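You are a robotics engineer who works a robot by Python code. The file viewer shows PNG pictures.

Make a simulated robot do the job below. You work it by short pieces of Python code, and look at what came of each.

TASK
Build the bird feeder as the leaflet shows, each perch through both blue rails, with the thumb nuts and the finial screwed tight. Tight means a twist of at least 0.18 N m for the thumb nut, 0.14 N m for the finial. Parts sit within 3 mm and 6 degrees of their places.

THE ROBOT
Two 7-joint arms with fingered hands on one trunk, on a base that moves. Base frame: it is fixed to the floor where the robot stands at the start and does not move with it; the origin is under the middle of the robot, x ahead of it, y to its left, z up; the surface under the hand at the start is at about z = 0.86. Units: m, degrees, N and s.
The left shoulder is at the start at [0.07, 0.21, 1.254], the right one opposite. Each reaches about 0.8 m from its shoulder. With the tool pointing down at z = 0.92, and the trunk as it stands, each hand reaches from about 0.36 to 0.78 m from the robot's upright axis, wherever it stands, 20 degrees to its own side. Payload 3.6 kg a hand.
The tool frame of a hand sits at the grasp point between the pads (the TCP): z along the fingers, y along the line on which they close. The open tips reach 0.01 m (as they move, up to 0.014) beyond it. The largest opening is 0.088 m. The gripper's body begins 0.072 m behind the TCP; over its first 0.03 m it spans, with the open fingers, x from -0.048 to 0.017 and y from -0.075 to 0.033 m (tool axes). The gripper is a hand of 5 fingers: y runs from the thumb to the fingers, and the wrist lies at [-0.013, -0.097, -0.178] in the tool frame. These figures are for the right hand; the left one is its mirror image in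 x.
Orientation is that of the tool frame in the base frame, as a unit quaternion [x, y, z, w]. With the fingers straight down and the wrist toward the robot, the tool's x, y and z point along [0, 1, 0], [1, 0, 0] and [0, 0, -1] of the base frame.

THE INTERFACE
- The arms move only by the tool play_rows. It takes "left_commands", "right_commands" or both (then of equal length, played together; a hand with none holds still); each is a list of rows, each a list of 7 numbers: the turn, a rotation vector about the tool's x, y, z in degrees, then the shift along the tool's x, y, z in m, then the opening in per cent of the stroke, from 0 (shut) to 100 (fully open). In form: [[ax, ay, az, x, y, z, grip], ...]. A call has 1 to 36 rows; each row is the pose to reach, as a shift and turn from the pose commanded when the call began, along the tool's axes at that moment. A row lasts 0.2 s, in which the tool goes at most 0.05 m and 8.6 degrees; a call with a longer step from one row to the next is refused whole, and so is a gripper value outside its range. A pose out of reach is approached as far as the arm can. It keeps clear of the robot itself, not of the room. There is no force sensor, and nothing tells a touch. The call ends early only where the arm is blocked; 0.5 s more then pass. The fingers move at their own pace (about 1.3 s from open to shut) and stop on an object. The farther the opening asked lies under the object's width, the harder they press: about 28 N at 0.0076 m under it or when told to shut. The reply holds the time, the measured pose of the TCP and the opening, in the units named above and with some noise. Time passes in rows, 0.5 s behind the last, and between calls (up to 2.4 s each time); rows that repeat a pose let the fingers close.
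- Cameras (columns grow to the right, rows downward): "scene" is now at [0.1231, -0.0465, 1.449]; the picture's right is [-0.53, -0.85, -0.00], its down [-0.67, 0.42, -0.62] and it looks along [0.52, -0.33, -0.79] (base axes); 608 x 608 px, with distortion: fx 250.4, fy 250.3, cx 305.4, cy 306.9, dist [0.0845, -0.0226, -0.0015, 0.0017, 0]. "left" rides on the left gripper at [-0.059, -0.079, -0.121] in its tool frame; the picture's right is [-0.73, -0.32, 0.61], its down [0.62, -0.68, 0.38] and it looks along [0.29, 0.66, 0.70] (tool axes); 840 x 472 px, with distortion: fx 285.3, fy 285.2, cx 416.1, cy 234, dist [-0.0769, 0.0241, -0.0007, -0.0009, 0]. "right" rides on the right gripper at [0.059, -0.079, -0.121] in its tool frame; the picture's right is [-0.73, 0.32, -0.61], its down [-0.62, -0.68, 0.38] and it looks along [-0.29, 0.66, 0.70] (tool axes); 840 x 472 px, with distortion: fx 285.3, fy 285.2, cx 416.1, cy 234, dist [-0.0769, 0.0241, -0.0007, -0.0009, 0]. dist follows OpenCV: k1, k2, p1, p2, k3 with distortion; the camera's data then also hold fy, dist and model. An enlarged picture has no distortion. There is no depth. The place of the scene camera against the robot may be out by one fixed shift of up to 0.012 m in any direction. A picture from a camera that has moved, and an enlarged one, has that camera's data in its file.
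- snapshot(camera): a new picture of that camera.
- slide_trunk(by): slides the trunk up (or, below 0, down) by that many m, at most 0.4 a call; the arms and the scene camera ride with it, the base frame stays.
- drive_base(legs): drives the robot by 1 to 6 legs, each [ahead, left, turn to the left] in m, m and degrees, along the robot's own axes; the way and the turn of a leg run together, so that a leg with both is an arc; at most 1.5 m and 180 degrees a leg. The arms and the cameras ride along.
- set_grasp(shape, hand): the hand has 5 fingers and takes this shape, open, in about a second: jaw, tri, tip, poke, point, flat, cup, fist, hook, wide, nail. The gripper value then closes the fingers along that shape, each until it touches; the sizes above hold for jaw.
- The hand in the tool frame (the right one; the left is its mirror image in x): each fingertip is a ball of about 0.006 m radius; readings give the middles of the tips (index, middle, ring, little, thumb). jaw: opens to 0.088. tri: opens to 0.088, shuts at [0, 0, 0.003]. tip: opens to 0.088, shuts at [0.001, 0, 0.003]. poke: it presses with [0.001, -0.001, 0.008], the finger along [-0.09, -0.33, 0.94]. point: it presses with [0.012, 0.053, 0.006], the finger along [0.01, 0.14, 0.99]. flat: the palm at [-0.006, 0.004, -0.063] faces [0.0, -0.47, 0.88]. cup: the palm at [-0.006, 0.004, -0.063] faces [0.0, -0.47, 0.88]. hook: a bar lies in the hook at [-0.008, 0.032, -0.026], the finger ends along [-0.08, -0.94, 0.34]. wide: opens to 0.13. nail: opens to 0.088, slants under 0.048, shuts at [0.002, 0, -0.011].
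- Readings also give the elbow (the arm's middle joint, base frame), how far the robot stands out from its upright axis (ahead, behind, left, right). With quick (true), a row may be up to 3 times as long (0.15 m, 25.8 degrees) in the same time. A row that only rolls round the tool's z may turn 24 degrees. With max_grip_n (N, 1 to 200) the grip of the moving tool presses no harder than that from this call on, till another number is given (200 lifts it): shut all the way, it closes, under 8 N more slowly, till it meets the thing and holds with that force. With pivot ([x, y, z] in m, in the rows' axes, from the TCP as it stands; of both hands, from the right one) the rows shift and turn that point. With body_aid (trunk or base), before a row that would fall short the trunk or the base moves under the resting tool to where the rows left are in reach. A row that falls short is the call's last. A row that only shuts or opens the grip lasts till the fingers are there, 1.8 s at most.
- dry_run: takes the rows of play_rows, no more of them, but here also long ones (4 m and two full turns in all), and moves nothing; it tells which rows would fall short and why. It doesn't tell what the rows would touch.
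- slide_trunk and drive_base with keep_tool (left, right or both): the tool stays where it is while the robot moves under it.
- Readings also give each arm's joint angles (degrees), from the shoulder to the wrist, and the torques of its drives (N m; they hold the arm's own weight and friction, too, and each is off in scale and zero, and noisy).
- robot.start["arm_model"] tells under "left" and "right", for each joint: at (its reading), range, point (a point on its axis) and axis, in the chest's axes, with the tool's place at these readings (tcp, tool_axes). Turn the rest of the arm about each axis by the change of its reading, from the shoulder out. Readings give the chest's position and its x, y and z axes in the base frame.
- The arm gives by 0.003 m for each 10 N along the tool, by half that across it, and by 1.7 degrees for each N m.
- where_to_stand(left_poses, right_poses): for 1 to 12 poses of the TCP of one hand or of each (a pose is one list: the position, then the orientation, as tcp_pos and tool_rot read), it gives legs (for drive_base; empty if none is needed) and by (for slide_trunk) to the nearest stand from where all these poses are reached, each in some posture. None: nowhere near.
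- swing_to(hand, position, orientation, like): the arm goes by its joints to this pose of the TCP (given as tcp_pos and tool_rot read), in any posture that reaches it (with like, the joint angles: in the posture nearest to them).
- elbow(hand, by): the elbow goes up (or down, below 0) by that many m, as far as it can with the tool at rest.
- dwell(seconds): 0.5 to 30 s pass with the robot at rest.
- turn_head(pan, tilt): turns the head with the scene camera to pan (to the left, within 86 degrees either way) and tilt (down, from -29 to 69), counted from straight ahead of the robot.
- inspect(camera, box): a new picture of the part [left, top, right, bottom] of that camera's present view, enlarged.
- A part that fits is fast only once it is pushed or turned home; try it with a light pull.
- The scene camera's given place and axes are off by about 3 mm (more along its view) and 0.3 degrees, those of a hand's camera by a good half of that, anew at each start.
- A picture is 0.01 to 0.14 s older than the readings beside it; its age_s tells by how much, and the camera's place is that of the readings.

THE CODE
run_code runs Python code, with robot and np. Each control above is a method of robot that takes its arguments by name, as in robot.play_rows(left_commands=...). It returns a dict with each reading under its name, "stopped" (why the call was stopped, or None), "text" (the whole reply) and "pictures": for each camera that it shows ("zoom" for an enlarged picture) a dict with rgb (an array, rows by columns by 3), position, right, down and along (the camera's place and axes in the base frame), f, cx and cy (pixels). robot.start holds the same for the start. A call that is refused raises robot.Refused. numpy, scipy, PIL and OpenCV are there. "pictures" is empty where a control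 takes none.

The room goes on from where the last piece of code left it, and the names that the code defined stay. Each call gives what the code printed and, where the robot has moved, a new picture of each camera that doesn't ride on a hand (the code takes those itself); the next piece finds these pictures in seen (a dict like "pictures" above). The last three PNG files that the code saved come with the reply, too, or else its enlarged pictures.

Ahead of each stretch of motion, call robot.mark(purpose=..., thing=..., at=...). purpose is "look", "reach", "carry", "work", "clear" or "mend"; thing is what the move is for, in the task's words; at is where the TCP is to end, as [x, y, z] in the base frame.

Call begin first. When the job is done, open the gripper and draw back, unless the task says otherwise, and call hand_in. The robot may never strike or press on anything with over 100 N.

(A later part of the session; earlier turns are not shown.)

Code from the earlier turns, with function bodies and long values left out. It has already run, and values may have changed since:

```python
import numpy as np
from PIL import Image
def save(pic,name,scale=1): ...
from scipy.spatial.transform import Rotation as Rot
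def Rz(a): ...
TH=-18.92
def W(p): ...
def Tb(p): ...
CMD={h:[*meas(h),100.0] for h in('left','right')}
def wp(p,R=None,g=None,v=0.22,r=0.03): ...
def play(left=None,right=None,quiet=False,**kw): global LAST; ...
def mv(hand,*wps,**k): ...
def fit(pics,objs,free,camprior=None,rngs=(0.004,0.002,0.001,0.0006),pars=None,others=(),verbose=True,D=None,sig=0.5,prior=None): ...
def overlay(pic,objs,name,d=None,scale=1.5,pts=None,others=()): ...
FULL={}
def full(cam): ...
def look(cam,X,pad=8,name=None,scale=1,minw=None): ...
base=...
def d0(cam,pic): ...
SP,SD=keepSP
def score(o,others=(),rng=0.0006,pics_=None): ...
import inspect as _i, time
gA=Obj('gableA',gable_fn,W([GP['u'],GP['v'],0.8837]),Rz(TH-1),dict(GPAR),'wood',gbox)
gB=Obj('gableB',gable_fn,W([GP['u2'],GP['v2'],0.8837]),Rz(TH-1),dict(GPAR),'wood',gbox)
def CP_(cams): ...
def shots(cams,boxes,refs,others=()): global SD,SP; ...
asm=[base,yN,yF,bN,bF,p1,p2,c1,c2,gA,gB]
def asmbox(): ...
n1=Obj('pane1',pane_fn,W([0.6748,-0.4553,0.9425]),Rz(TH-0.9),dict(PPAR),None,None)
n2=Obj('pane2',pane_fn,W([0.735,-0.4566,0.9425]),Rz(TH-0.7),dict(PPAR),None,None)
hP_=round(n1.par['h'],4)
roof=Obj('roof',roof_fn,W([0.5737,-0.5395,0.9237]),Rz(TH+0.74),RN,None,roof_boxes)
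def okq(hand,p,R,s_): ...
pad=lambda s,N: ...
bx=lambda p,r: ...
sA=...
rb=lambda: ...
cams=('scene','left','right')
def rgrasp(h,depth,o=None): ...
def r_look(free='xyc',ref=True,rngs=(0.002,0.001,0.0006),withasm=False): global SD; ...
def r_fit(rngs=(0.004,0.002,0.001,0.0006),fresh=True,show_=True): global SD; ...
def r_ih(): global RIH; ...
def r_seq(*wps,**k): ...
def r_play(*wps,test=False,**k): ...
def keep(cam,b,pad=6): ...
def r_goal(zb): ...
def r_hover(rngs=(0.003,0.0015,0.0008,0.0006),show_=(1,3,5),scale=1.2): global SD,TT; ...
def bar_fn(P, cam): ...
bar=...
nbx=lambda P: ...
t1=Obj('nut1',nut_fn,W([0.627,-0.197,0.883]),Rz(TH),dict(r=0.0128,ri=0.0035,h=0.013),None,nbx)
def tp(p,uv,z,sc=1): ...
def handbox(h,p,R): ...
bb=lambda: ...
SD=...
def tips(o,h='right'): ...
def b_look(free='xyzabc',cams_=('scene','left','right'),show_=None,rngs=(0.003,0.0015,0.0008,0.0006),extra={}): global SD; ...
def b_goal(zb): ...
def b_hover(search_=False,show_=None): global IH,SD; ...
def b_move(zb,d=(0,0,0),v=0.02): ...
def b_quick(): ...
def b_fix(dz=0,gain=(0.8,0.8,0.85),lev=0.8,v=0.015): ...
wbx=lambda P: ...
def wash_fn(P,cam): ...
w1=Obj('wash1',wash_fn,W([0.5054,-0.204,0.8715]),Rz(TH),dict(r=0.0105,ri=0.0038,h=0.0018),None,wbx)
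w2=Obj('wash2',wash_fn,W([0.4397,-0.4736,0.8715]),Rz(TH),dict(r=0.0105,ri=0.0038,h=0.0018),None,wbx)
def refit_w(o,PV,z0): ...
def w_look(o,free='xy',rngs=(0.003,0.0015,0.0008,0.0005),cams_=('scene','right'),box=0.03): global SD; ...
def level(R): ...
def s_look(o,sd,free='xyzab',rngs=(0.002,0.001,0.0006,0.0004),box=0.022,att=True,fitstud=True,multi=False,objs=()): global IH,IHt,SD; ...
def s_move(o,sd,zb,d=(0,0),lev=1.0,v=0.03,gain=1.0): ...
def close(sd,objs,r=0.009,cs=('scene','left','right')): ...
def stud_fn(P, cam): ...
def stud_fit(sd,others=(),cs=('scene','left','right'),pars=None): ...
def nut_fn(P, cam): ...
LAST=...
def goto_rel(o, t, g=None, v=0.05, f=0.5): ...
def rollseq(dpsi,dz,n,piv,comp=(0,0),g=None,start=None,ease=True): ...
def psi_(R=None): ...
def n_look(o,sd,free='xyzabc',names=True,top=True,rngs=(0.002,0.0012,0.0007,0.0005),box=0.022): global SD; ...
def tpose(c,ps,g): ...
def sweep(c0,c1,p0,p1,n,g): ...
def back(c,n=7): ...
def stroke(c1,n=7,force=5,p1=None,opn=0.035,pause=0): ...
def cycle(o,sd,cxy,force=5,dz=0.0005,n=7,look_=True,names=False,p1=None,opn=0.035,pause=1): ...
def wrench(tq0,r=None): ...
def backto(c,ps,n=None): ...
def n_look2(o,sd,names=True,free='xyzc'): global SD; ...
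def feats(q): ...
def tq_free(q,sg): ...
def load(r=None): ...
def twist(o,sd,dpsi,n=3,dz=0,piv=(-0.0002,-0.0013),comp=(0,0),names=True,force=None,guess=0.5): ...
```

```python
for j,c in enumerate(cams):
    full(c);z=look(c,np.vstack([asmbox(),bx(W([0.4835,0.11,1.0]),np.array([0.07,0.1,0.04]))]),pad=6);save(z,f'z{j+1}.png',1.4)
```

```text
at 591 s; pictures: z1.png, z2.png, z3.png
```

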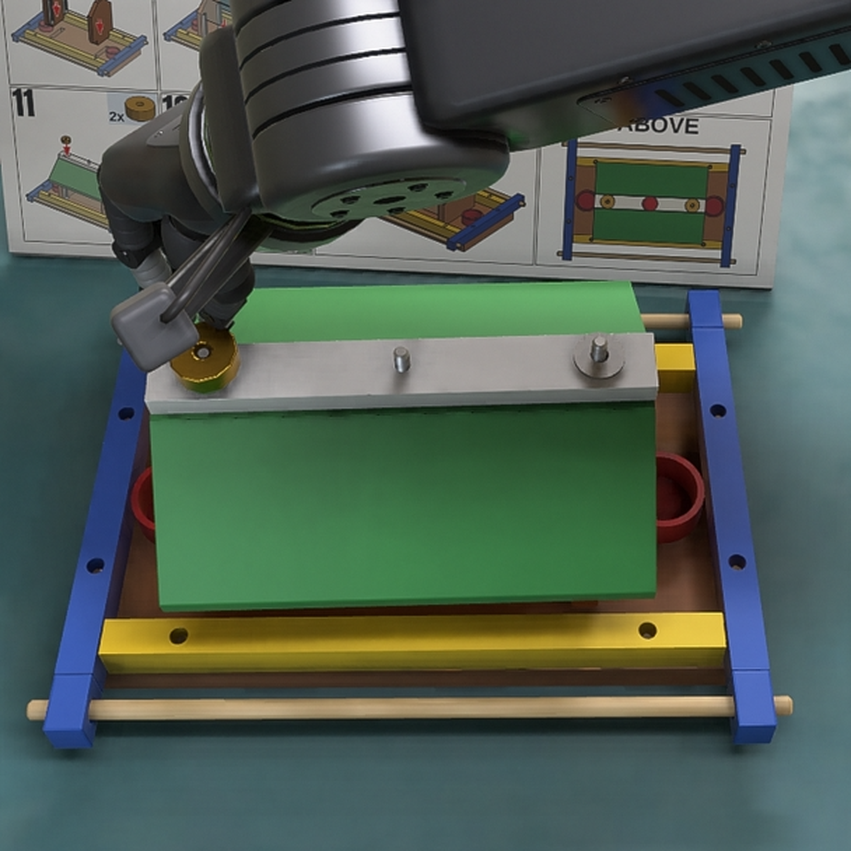

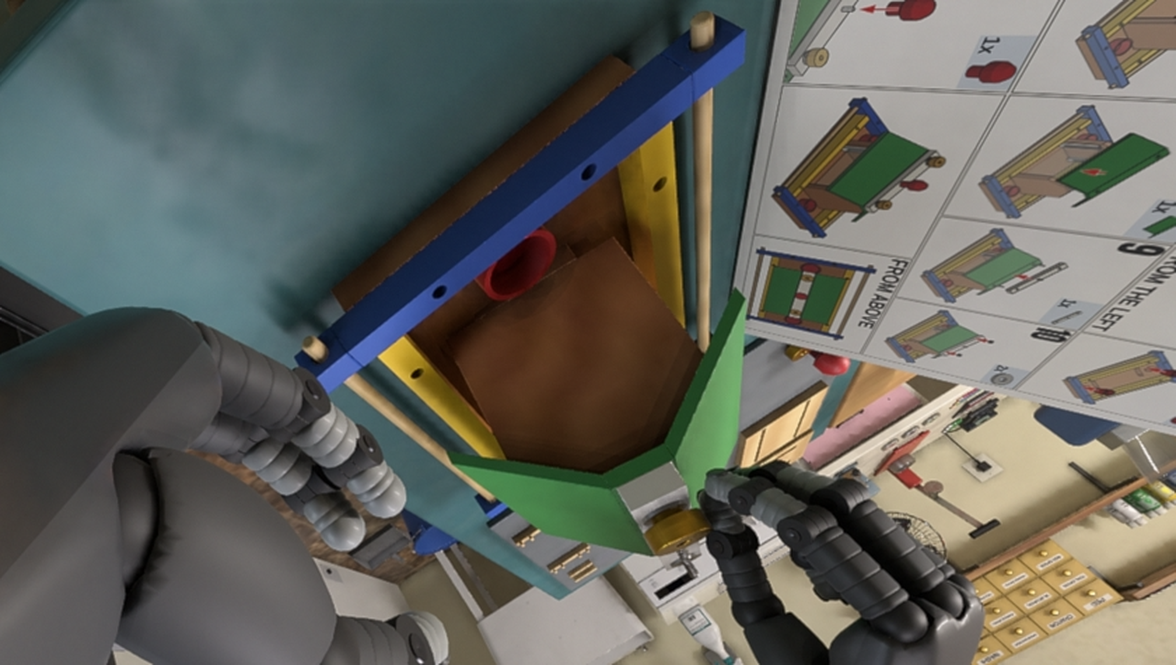

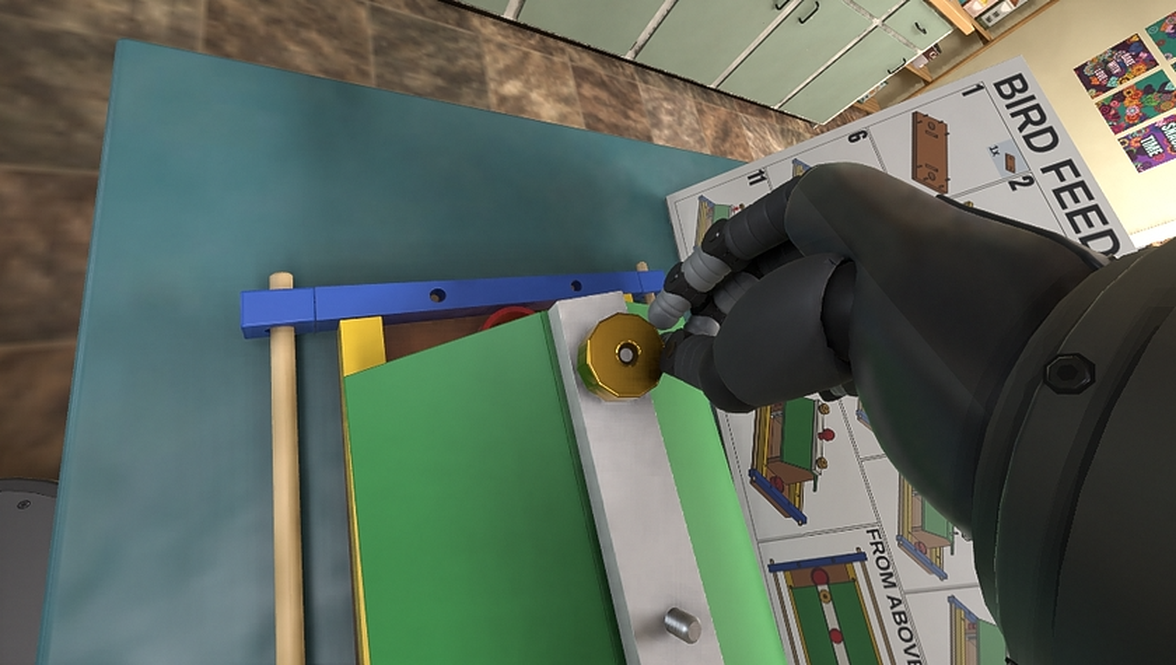

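```python
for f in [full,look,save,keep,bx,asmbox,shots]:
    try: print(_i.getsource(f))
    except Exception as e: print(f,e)
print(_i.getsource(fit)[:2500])
print(cams, Tb(CMD['right'][0]), psi_(), CMD['right'][2])
print(LAST['text'])
```

```text
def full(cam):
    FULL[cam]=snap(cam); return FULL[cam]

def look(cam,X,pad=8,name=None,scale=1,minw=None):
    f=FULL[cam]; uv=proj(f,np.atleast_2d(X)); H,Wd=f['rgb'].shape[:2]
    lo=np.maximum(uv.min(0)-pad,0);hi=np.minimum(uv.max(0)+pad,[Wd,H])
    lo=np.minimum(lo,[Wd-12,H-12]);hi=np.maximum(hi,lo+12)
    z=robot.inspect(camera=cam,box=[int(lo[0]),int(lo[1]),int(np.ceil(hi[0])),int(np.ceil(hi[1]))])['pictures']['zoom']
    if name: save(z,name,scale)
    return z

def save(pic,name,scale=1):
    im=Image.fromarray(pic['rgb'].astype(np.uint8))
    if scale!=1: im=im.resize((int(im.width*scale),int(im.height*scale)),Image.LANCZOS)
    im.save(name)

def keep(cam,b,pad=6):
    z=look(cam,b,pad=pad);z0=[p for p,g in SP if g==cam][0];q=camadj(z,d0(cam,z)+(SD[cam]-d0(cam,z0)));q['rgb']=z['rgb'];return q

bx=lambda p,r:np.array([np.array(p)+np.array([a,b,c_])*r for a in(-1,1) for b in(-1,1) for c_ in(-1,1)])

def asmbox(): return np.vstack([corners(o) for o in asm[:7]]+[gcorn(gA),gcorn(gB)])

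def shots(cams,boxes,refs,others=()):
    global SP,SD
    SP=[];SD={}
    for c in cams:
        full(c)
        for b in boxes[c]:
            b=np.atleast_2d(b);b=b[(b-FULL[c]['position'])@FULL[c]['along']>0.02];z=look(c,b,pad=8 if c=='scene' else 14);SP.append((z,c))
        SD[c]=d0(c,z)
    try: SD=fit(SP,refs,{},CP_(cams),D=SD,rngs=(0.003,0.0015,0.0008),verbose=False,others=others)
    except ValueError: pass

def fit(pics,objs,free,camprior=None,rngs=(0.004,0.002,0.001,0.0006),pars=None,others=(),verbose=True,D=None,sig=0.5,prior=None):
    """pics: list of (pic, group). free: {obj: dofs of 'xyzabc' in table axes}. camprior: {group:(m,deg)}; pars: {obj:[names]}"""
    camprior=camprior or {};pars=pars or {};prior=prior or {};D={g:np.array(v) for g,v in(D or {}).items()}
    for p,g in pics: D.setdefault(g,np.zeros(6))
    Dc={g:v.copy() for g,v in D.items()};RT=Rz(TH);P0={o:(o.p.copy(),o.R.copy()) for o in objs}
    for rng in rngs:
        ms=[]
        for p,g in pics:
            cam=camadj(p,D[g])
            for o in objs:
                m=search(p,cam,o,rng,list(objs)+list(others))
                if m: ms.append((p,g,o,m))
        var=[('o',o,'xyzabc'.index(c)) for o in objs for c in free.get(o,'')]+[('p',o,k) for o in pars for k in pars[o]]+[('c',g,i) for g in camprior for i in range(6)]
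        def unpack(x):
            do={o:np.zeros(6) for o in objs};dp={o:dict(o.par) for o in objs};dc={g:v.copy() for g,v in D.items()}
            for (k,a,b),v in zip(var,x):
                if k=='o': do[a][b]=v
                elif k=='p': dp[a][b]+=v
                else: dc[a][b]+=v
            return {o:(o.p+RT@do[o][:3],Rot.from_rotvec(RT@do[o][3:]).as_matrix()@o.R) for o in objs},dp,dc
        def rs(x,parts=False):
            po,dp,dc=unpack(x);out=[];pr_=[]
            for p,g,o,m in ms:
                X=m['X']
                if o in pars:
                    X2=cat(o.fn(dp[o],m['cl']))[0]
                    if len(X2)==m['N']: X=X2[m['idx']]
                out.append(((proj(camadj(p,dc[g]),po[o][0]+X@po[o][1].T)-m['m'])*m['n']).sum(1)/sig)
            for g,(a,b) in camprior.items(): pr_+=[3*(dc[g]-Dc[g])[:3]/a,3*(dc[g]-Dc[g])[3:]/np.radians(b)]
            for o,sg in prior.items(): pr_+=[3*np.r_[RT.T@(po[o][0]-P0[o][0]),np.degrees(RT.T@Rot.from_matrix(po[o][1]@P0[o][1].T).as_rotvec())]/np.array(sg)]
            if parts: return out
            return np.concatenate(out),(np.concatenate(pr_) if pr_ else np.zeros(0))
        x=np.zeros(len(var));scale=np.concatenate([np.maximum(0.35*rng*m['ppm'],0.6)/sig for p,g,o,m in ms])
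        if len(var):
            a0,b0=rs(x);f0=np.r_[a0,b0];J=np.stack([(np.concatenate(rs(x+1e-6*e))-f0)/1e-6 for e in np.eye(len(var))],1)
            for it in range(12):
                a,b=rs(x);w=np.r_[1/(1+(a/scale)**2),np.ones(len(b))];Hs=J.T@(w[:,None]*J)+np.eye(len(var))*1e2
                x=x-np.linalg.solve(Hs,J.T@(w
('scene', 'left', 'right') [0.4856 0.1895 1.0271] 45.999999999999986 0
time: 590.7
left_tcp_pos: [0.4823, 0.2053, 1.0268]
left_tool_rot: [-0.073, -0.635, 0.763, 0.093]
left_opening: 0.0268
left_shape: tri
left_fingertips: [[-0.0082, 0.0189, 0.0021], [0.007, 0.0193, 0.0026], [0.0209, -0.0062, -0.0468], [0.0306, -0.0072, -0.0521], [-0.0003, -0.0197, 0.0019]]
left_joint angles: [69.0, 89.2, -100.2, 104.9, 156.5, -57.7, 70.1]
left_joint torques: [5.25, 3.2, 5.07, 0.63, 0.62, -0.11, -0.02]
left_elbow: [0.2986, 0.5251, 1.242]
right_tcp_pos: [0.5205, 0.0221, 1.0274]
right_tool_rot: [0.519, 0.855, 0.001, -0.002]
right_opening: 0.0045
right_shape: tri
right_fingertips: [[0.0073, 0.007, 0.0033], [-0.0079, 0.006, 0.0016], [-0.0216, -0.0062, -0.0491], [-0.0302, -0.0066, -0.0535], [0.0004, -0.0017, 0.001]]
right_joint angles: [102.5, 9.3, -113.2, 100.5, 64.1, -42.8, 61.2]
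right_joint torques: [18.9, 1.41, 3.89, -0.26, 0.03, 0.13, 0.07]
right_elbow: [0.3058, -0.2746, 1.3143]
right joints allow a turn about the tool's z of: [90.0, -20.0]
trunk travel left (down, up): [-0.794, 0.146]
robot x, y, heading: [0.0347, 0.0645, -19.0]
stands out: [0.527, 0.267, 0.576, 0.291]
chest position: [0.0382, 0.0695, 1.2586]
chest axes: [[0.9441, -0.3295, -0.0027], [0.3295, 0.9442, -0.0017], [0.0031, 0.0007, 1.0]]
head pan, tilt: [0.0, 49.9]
at 591 s; pictures: none, as the robot has not moved
```

```python
for c in cams: full(c)
b=np.vstack([asmbox(),bx(W([0.47,0.19,1.03]),0.03)])
look('scene',b,name='z1.png',scale=1.3); look('left',b,name='z2.png',scale=1.3); save(FULL['right'],'z3.png',1.4)
```

```text
at 591 s; pictures: z1.png, z2.png, z3.png
```

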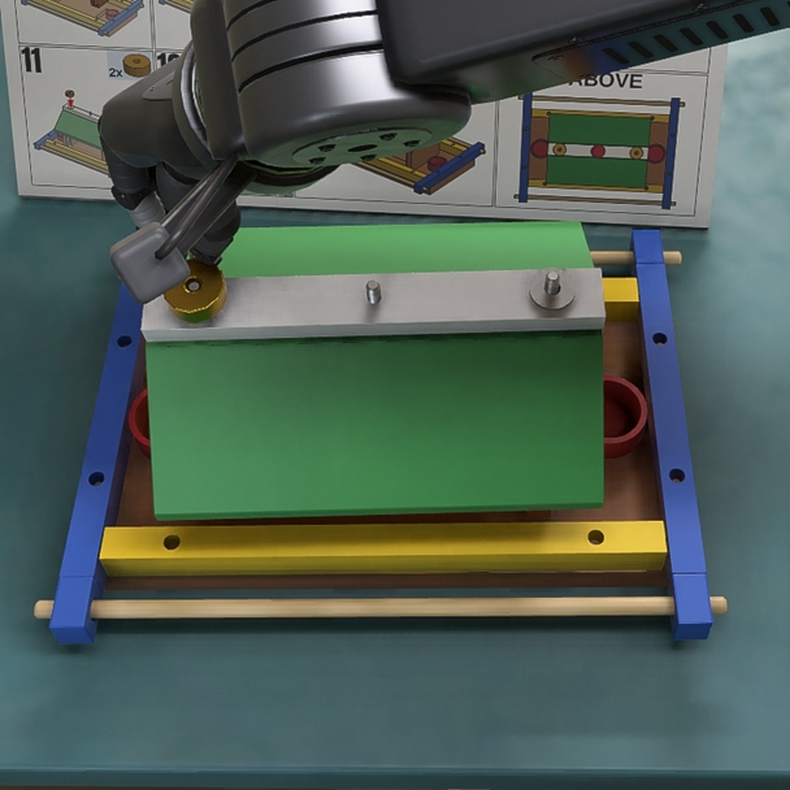

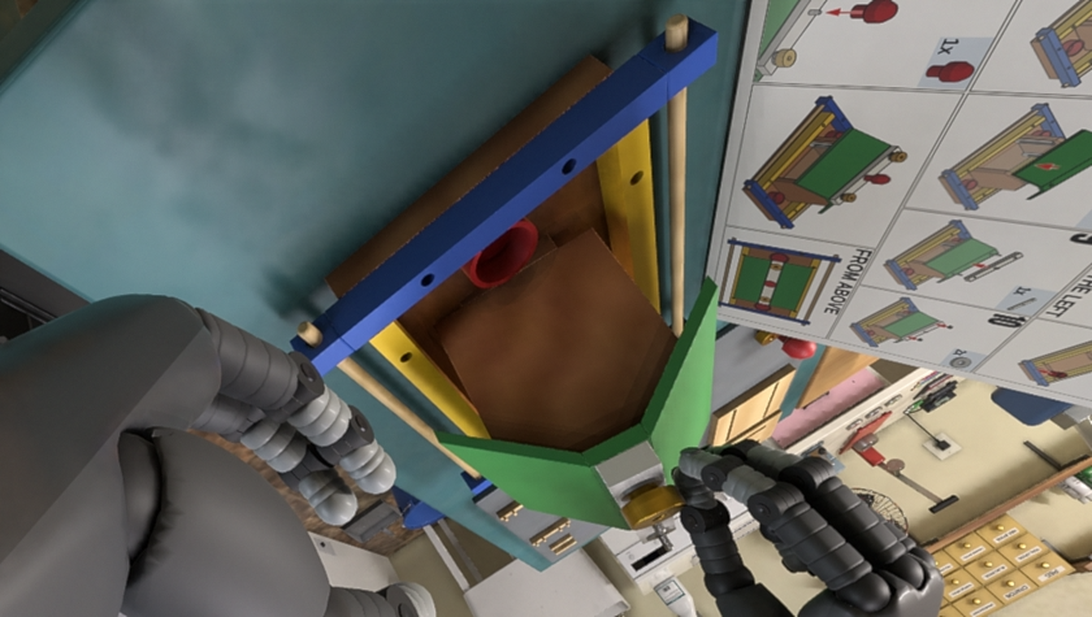

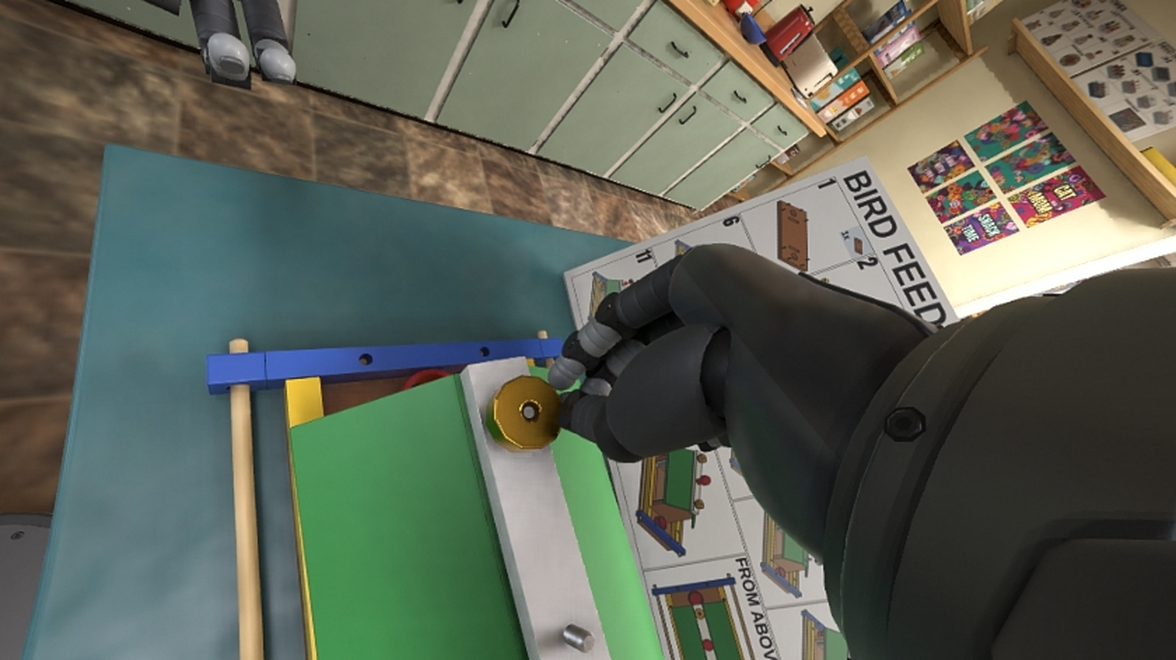

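```python
def setT(o,p,yaw=0):
    o.p=W(p);o.R=Rz(TH+yaw)
setT(gA,[0.4836,0.188,0.8785],-0.3);setT(gB,[0.4834,0.0374,0.8785],180);setT(roof,[0.4826,0.114,1.0015]);setT(bar,[0.4837,0.1137,1.013]);setT(t1,[0.484,0.1867,1.0295],0);setT(w1,[0.484,0.1867,1.0155]);setT(w2,[0.4828,0.0372,1.0155])
house=[gA,gB,roof,bar,t1,w1,w2,n1,n2]
NOM={o:(o.p.copy(),o.R.copy()) for o in house}
def pose_house(b,a=0,c=0,d=(0,0,0),objs=None):
    pv=W([0.4337,0.0374,0.8785]);M=Rz(TH)@Rot.from_euler('zyx',[c,b,a],degrees=True).as_matrix()@Rz(-TH)
    for o in objs or house: o.p=pv+M@(NOM[o][0]-pv)+W(d);o.R=M@NOM[o][1]
lowr=asm[:9]
hb=np.vstack([bx(W([0.47,0.19,1.02]),0.025)])
shots(cams,{c:[hb,np.vstack([asmbox(),bx(W([0.44,0.11,1.0]),0.03)])] for c in cams},lowr,others=[roof,gA,gB])
res=[]
for b in np.arange(-10,-2,0.5):
  for c in (-2,-1,0,1,2,3):
    for du in(-0.002,0,0.002):
      pose_house(b,0,c,(du,0,0));res.append((sum(score(o,[q for q in house[:5] if q is not o],0.0012,[SP[1],SP[3],SP[5]]) for o in(roof,bar)),b,c,du))
res.sort(reverse=True);print(res[:5])
_,b,c,du=res[0];pose_house(b,0,c,(du,0,0))
for j,i in enumerate((1,3,5)): overlay(SP[i][0],lowr+house[:5],f'z{j+1}.png',SD[SP[i][1]],scale=1.3)
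```

```text
[(np.float64(580.8167966042415), np.float64(-8.0), 1, 0.002), (np.float64(530.9776317829192), np.float64(-7.5), 1, 0.002), (np.float64(514.5198751114975), np.float64(-7.0), 2, 0.002), (np.float64(478.8264585898015), np.float64(-8.0), 0, 0), (np.float64(474.7237681436098), np.float64(-7.5), 2, 0.002)]
at 591 s; pictures: z1.png, z2.png, z3.png
```

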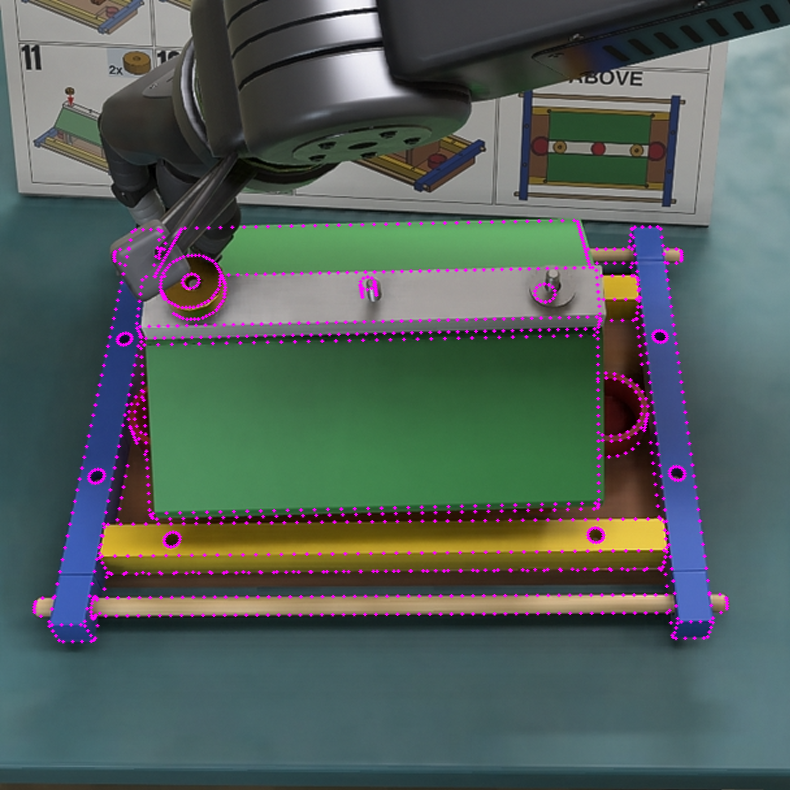

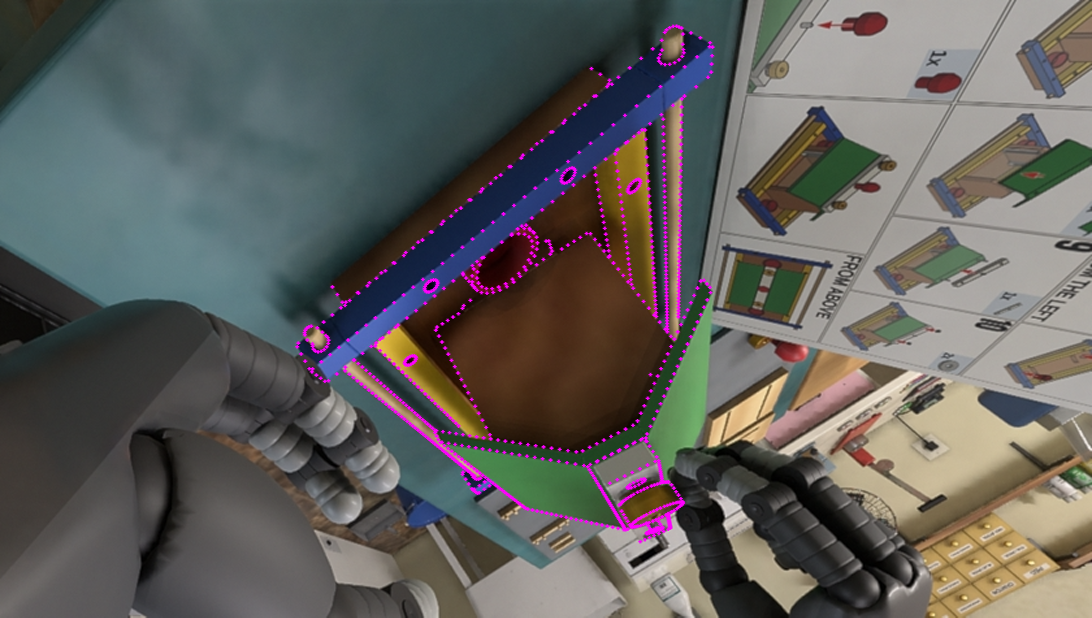

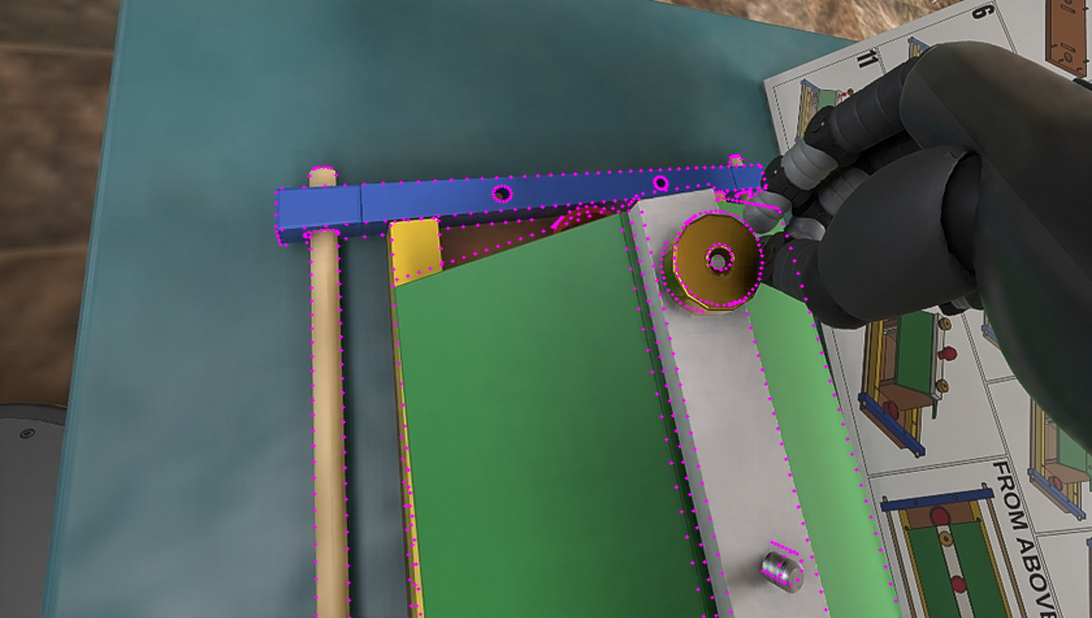

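```python
pose_house(-8,0,1,(0.002,-0.001,0))
gA.par['ten']=1
SD=fit(SP,lowr+house[:5],{gA:'xyzabc',roof:'xyzabc',bar:'xyzabc',t1:'xyzab'},CP_(cams),D=SD,rngs=(0.003,0.002,0.001,0.0006),verbose=False)
print(gA,roof,bar,t1,sep='\n')
for x,z in[(-0.05,0),(0.05,0),(-0.03,-0.014),(0.03,-0.014)]: print(x,z,Tb(gA.w([x,0,z])).round(4))
z=look('left',np.array([gA.w([x,0,z]) for x in(-0.055,0.06) for z in(-0.02,0.02)]),pad=4)
im=z['rgb'].astype(float);im=np.clip((im/255)**0.5*330-30,0,255);Image.fromarray(im.astype(np.uint8)).resize((int(im.shape[1]*1.3),int(im.shape[0]*1.3))).save('z1.png')
overlay(z,[base,gA,cup1,cup2],'z2.png',SD['left'],scale=1.3)
overlay(SP[1][0],lowr+house[:5],'z3.png',SD['scene'],scale=1.3)
```

```text
gableA T[0.4822 0.1881 0.8859] yaw 0.22 ry -7.97 rx 1.60
roof T[0.4685 0.1131 1.0078] yaw 1.39 ry -6.59 rx -0.33
bar T[0.4652 0.1124 1.0188] yaw 1.56 ry -8.09 rx 0.02
nut1 T[0.461  0.1863 1.0351] yaw 0.97 ry -8.24 rx 0.15
-0.05 0 [0.4327 0.1879 0.879 ]
0.05 0 [0.5317 0.1883 0.8928]
-0.03 -0.014 [0.4544 0.1884 0.8679]
0.03 -0.014 [0.5138 0.1886 0.8762]
Traceback (most recent call last):
  File "code297", line 9, in <module>
    overlay(z,[base,gA,cup1,cup2],'z2.png',SD['left'],scale=1.3)
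                       ^^^^
NameError: name 'cup1' is not defined
at 591 s; pictures: z1.png
```

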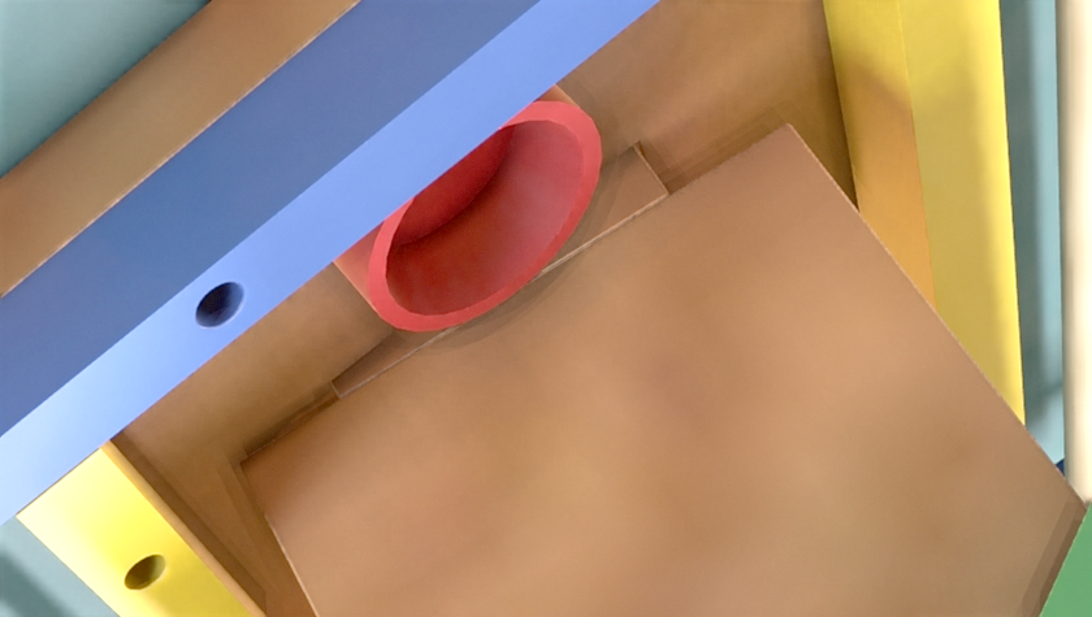

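```python
gA.par['ten']=0
P,R,g=CMD['right'];P1=P+W([0.028,0,0.001])
robot.mark(purpose="mend",thing="house of the bird feeder (let it settle back into its slots)",at=P1.tolist())
s=mv('right',wp(P1,R,0,v=0.022));print(len(s))
r=play(right=s,max_grip_n=5)
for c in cams: full(c)
b=np.vstack([asmbox(),bx(W([0.47,0.19,1.03]),0.03)])
look('scene',b,name='z1.png',scale=1.3); look('left',b,name='z2.png',scale=1.3); save(FULL['right'],'z3.png',1.4)
```

```text
7
t 592.9 stopped: None
  right T [0.5136 0.1893 1.0267] err mm [-0.  -0.2 -1.4] deg [0.16 0.2  0.4 ] open 0.0 q [101.4, 8.5, -113.1, 93.9, 69.2, -40.7, 53.6] tq [20.93, 1.0, 4.41, -1.1, -0.09, 0.13, -0.06]
at 593 s; pictures: scene, z1.png, z2.png, z3.png
```

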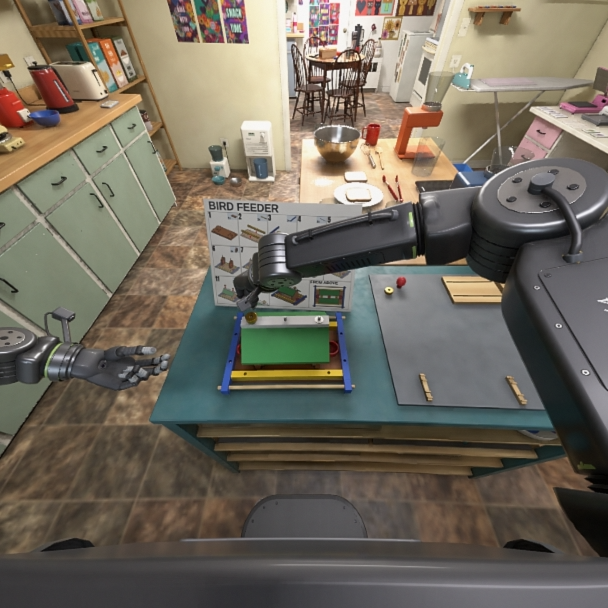

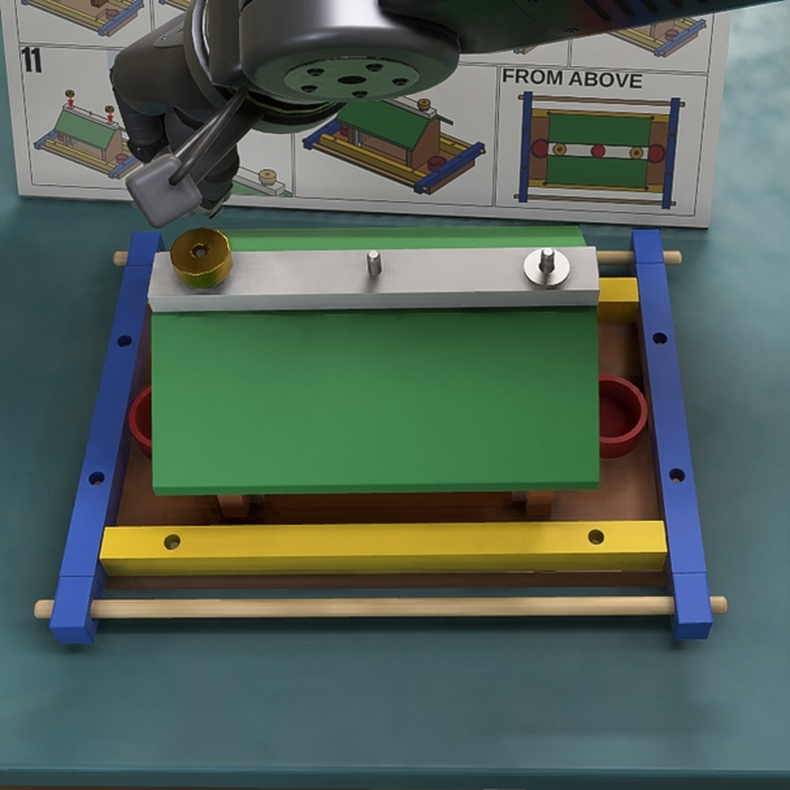

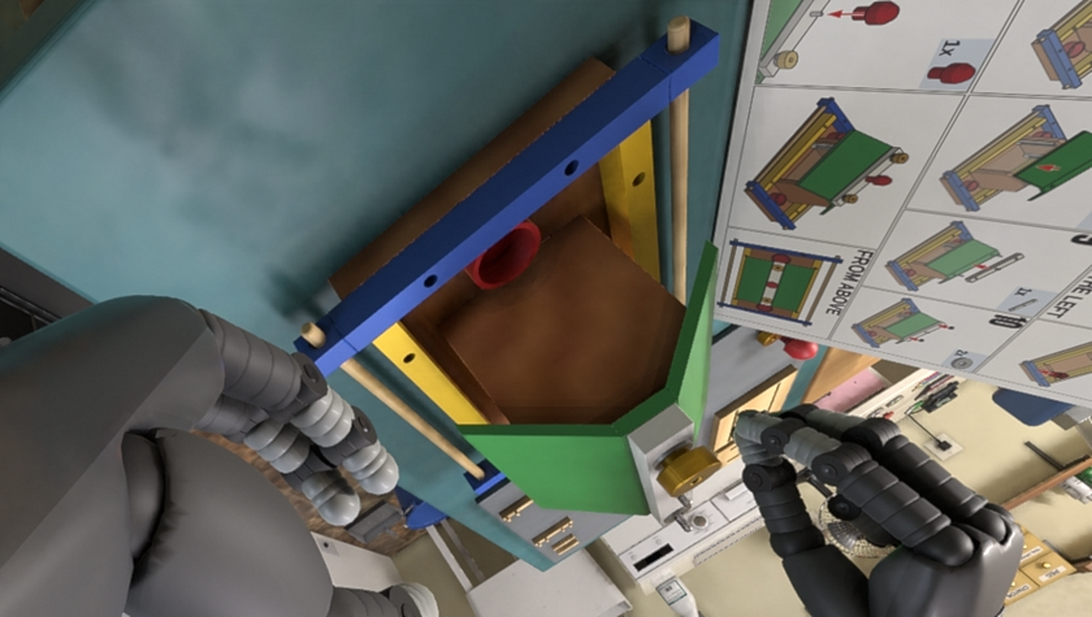

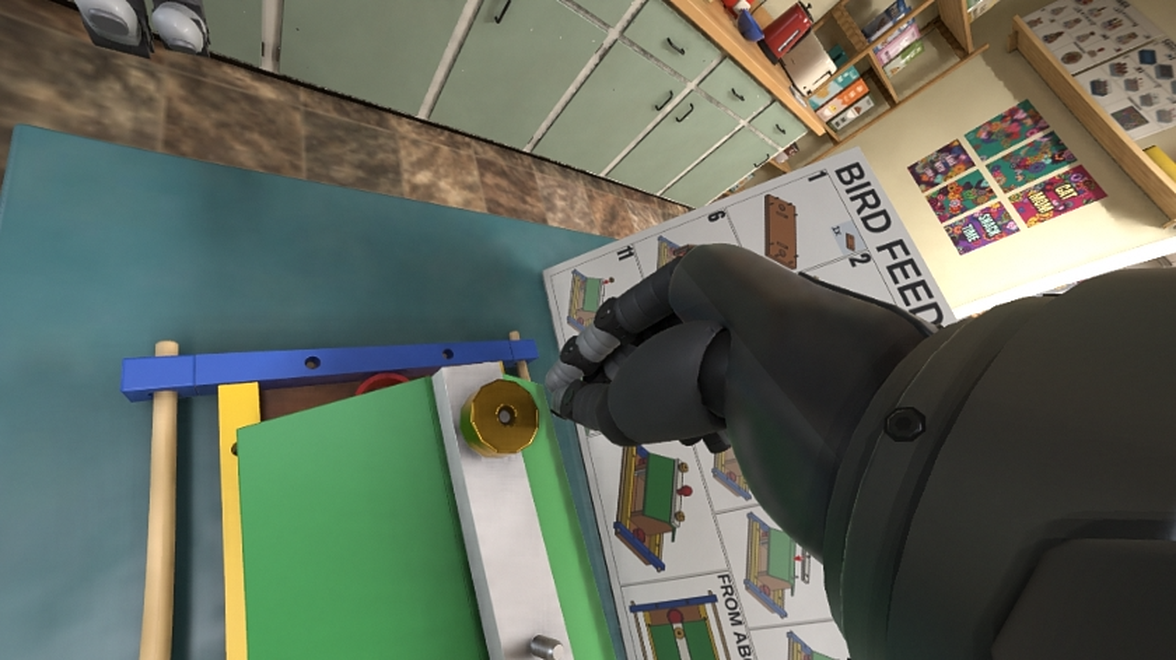

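```python
pose_house(0)
hb=bx(W([0.484,0.187,1.02]),0.025)
shots(cams,{c:[hb,np.vstack([asmbox(),bx(W([0.46,0.11,1.0]),0.03)])] for c in cams},lowr,others=[roof,gA,gB])
SD=fit(SP,lowr+house[:5],{gA:'xyzabc',gB:'xyzab',roof:'xyzabc',bar:'xyzabc',t1:'xyzab'},CP_(cams),D=SD,rngs=(0.003,0.002,0.001,0.0006),verbose=False)
print(gA,gB,roof,bar,t1,sep='\n')
for j,i in enumerate((1,3,4)): overlay(SP[i][0],lowr+house[:5],f'z{j+1}.png',SD[SP[i][1]],scale=1.3)
for c in cams: print(c,(SD[c]-d0(c,[p for p,g in SP if g==c][0])).round(4))
```

```text
gableA T[0.4828 0.1881 0.8792] yaw 0.03 ry 0.28 rx 0.69
gableB T[0.4825 0.0383 0.8797] yaw 179.98 ry -0.38 rx 1.94
roof T[0.4851 0.1138 1.0022] yaw 0.33 ry 1.15 rx -0.30
bar T[0.4838 0.1134 1.013 ] yaw 0.74 ry 0.03 rx 0.12
nut1 T[0.4828 0.1876 1.0297] yaw -0.00 ry -1.11 rx -0.11
scene [ 0.0011  0.0001 -0.0004  0.0015 -0.0014 -0.003 ]
left [-0.0008 -0.0026  0.0002  0.0021 -0.0017 -0.0035]
right [-0.001   0.0002  0.001   0.0005 -0.0007 -0.0019]
at 593 s; pictures: z1.png, z2.png, z3.png
```

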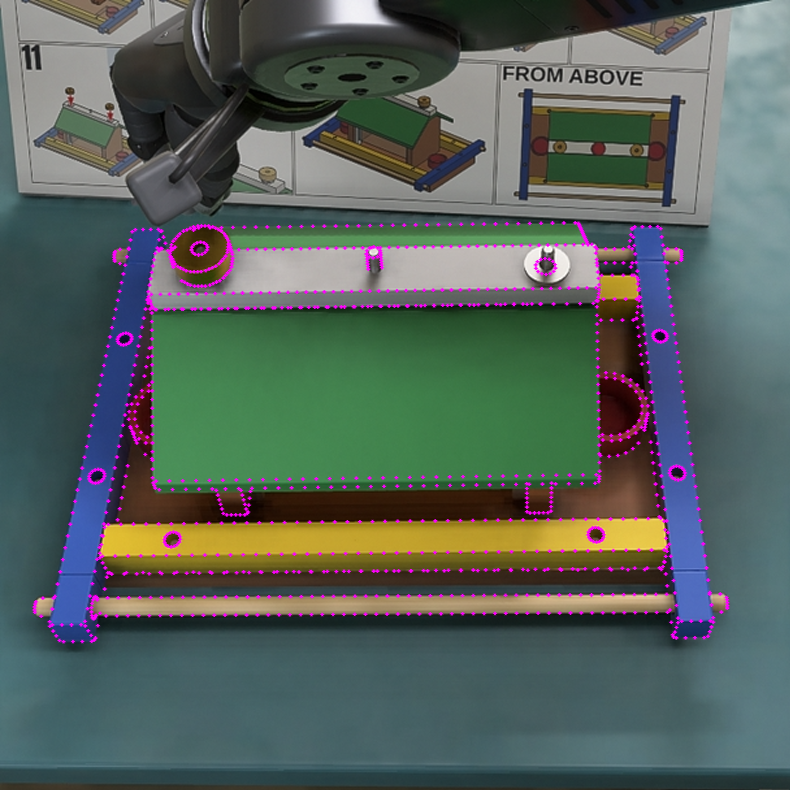

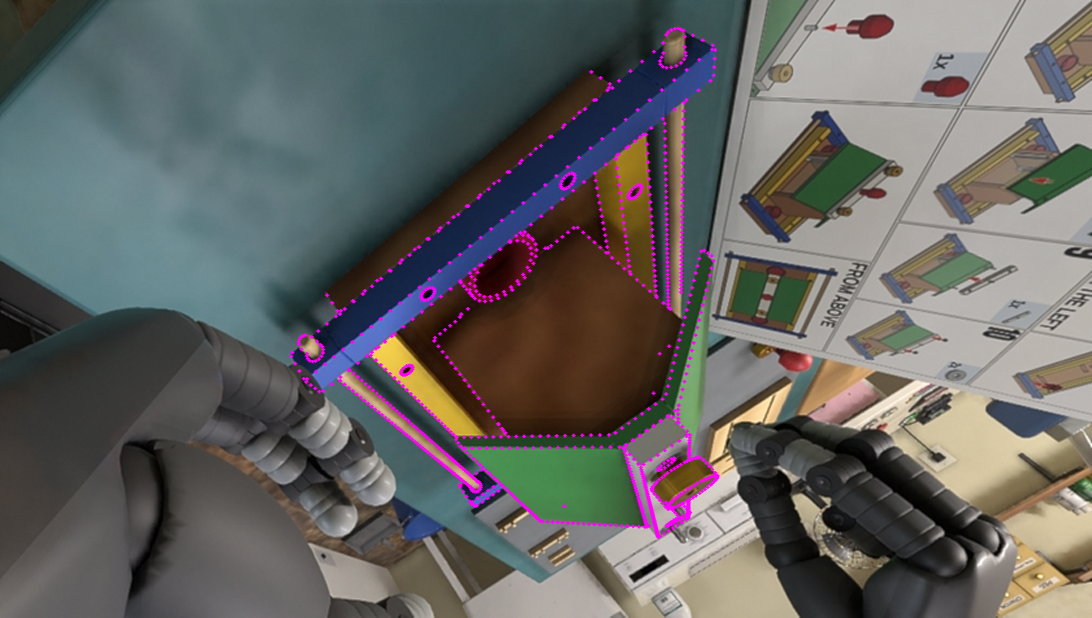

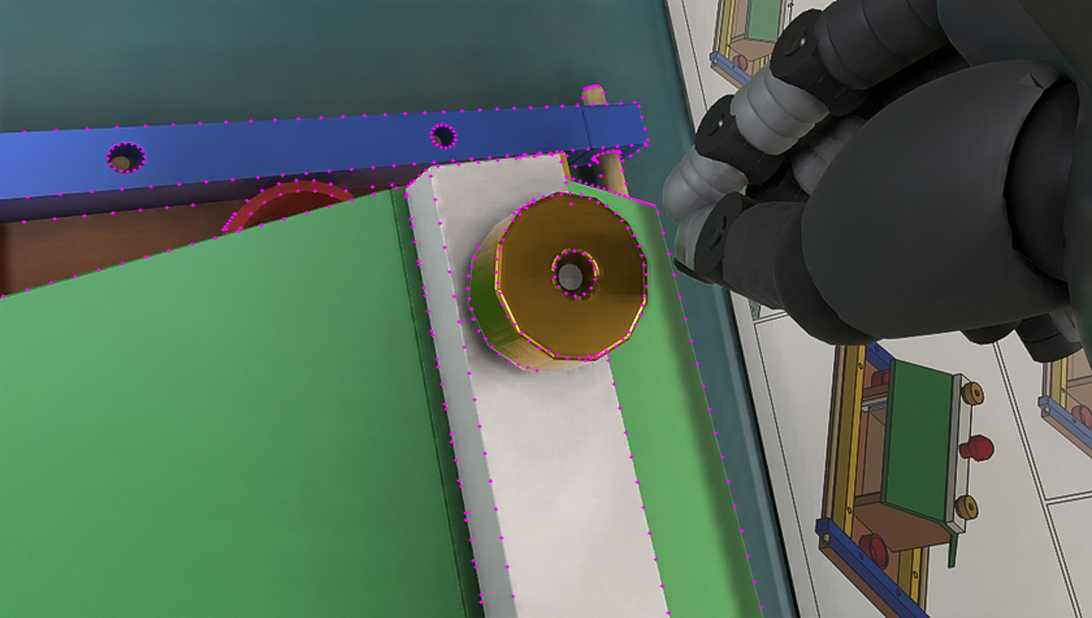

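```python
setT(gB,[0.4834,0.0374,0.8785],180);setT(gA,[0.4832,0.188,0.8785],0)
def bright(z,name,sc=1.3,gam=0.5):
    im=z['rgb'].astype(float);im=np.clip((im/255)**gam*330-30,0,255);Image.fromarray(im.astype(np.uint8)).resize((int(im.shape[1]*sc),int(im.shape[0]*sc)),Image.LANCZOS).save(name)
z=look('scene',np.array([W([0.447,v,z]) for v in(0.025,0.2) for z in(0.875,0.92)]),pad=3);bright(z,'z1.png',1.6)
overlay(z,[n2,gA,gB],'z2.png',SD['scene'],scale=1.6)
z=look('left',np.array([W([u,v,z]) for u in(0.43,0.45) for v in(0.025,0.2) for z in(0.875,0.96)]),pad=3);bright(z,'z3.png',1.3)
print(n1,n2,hP_)
```

```text
pane1 T[0.5191 0.1113 0.9637] yaw -0.54 ry 0.06 rx -0.29 pane2 T[0.4469 0.1133 0.9637] yaw -0.68 ry 0.02 rx -0.82 0.0734
at 593 s; pictures: z1.png, z2.png, z3.png
```

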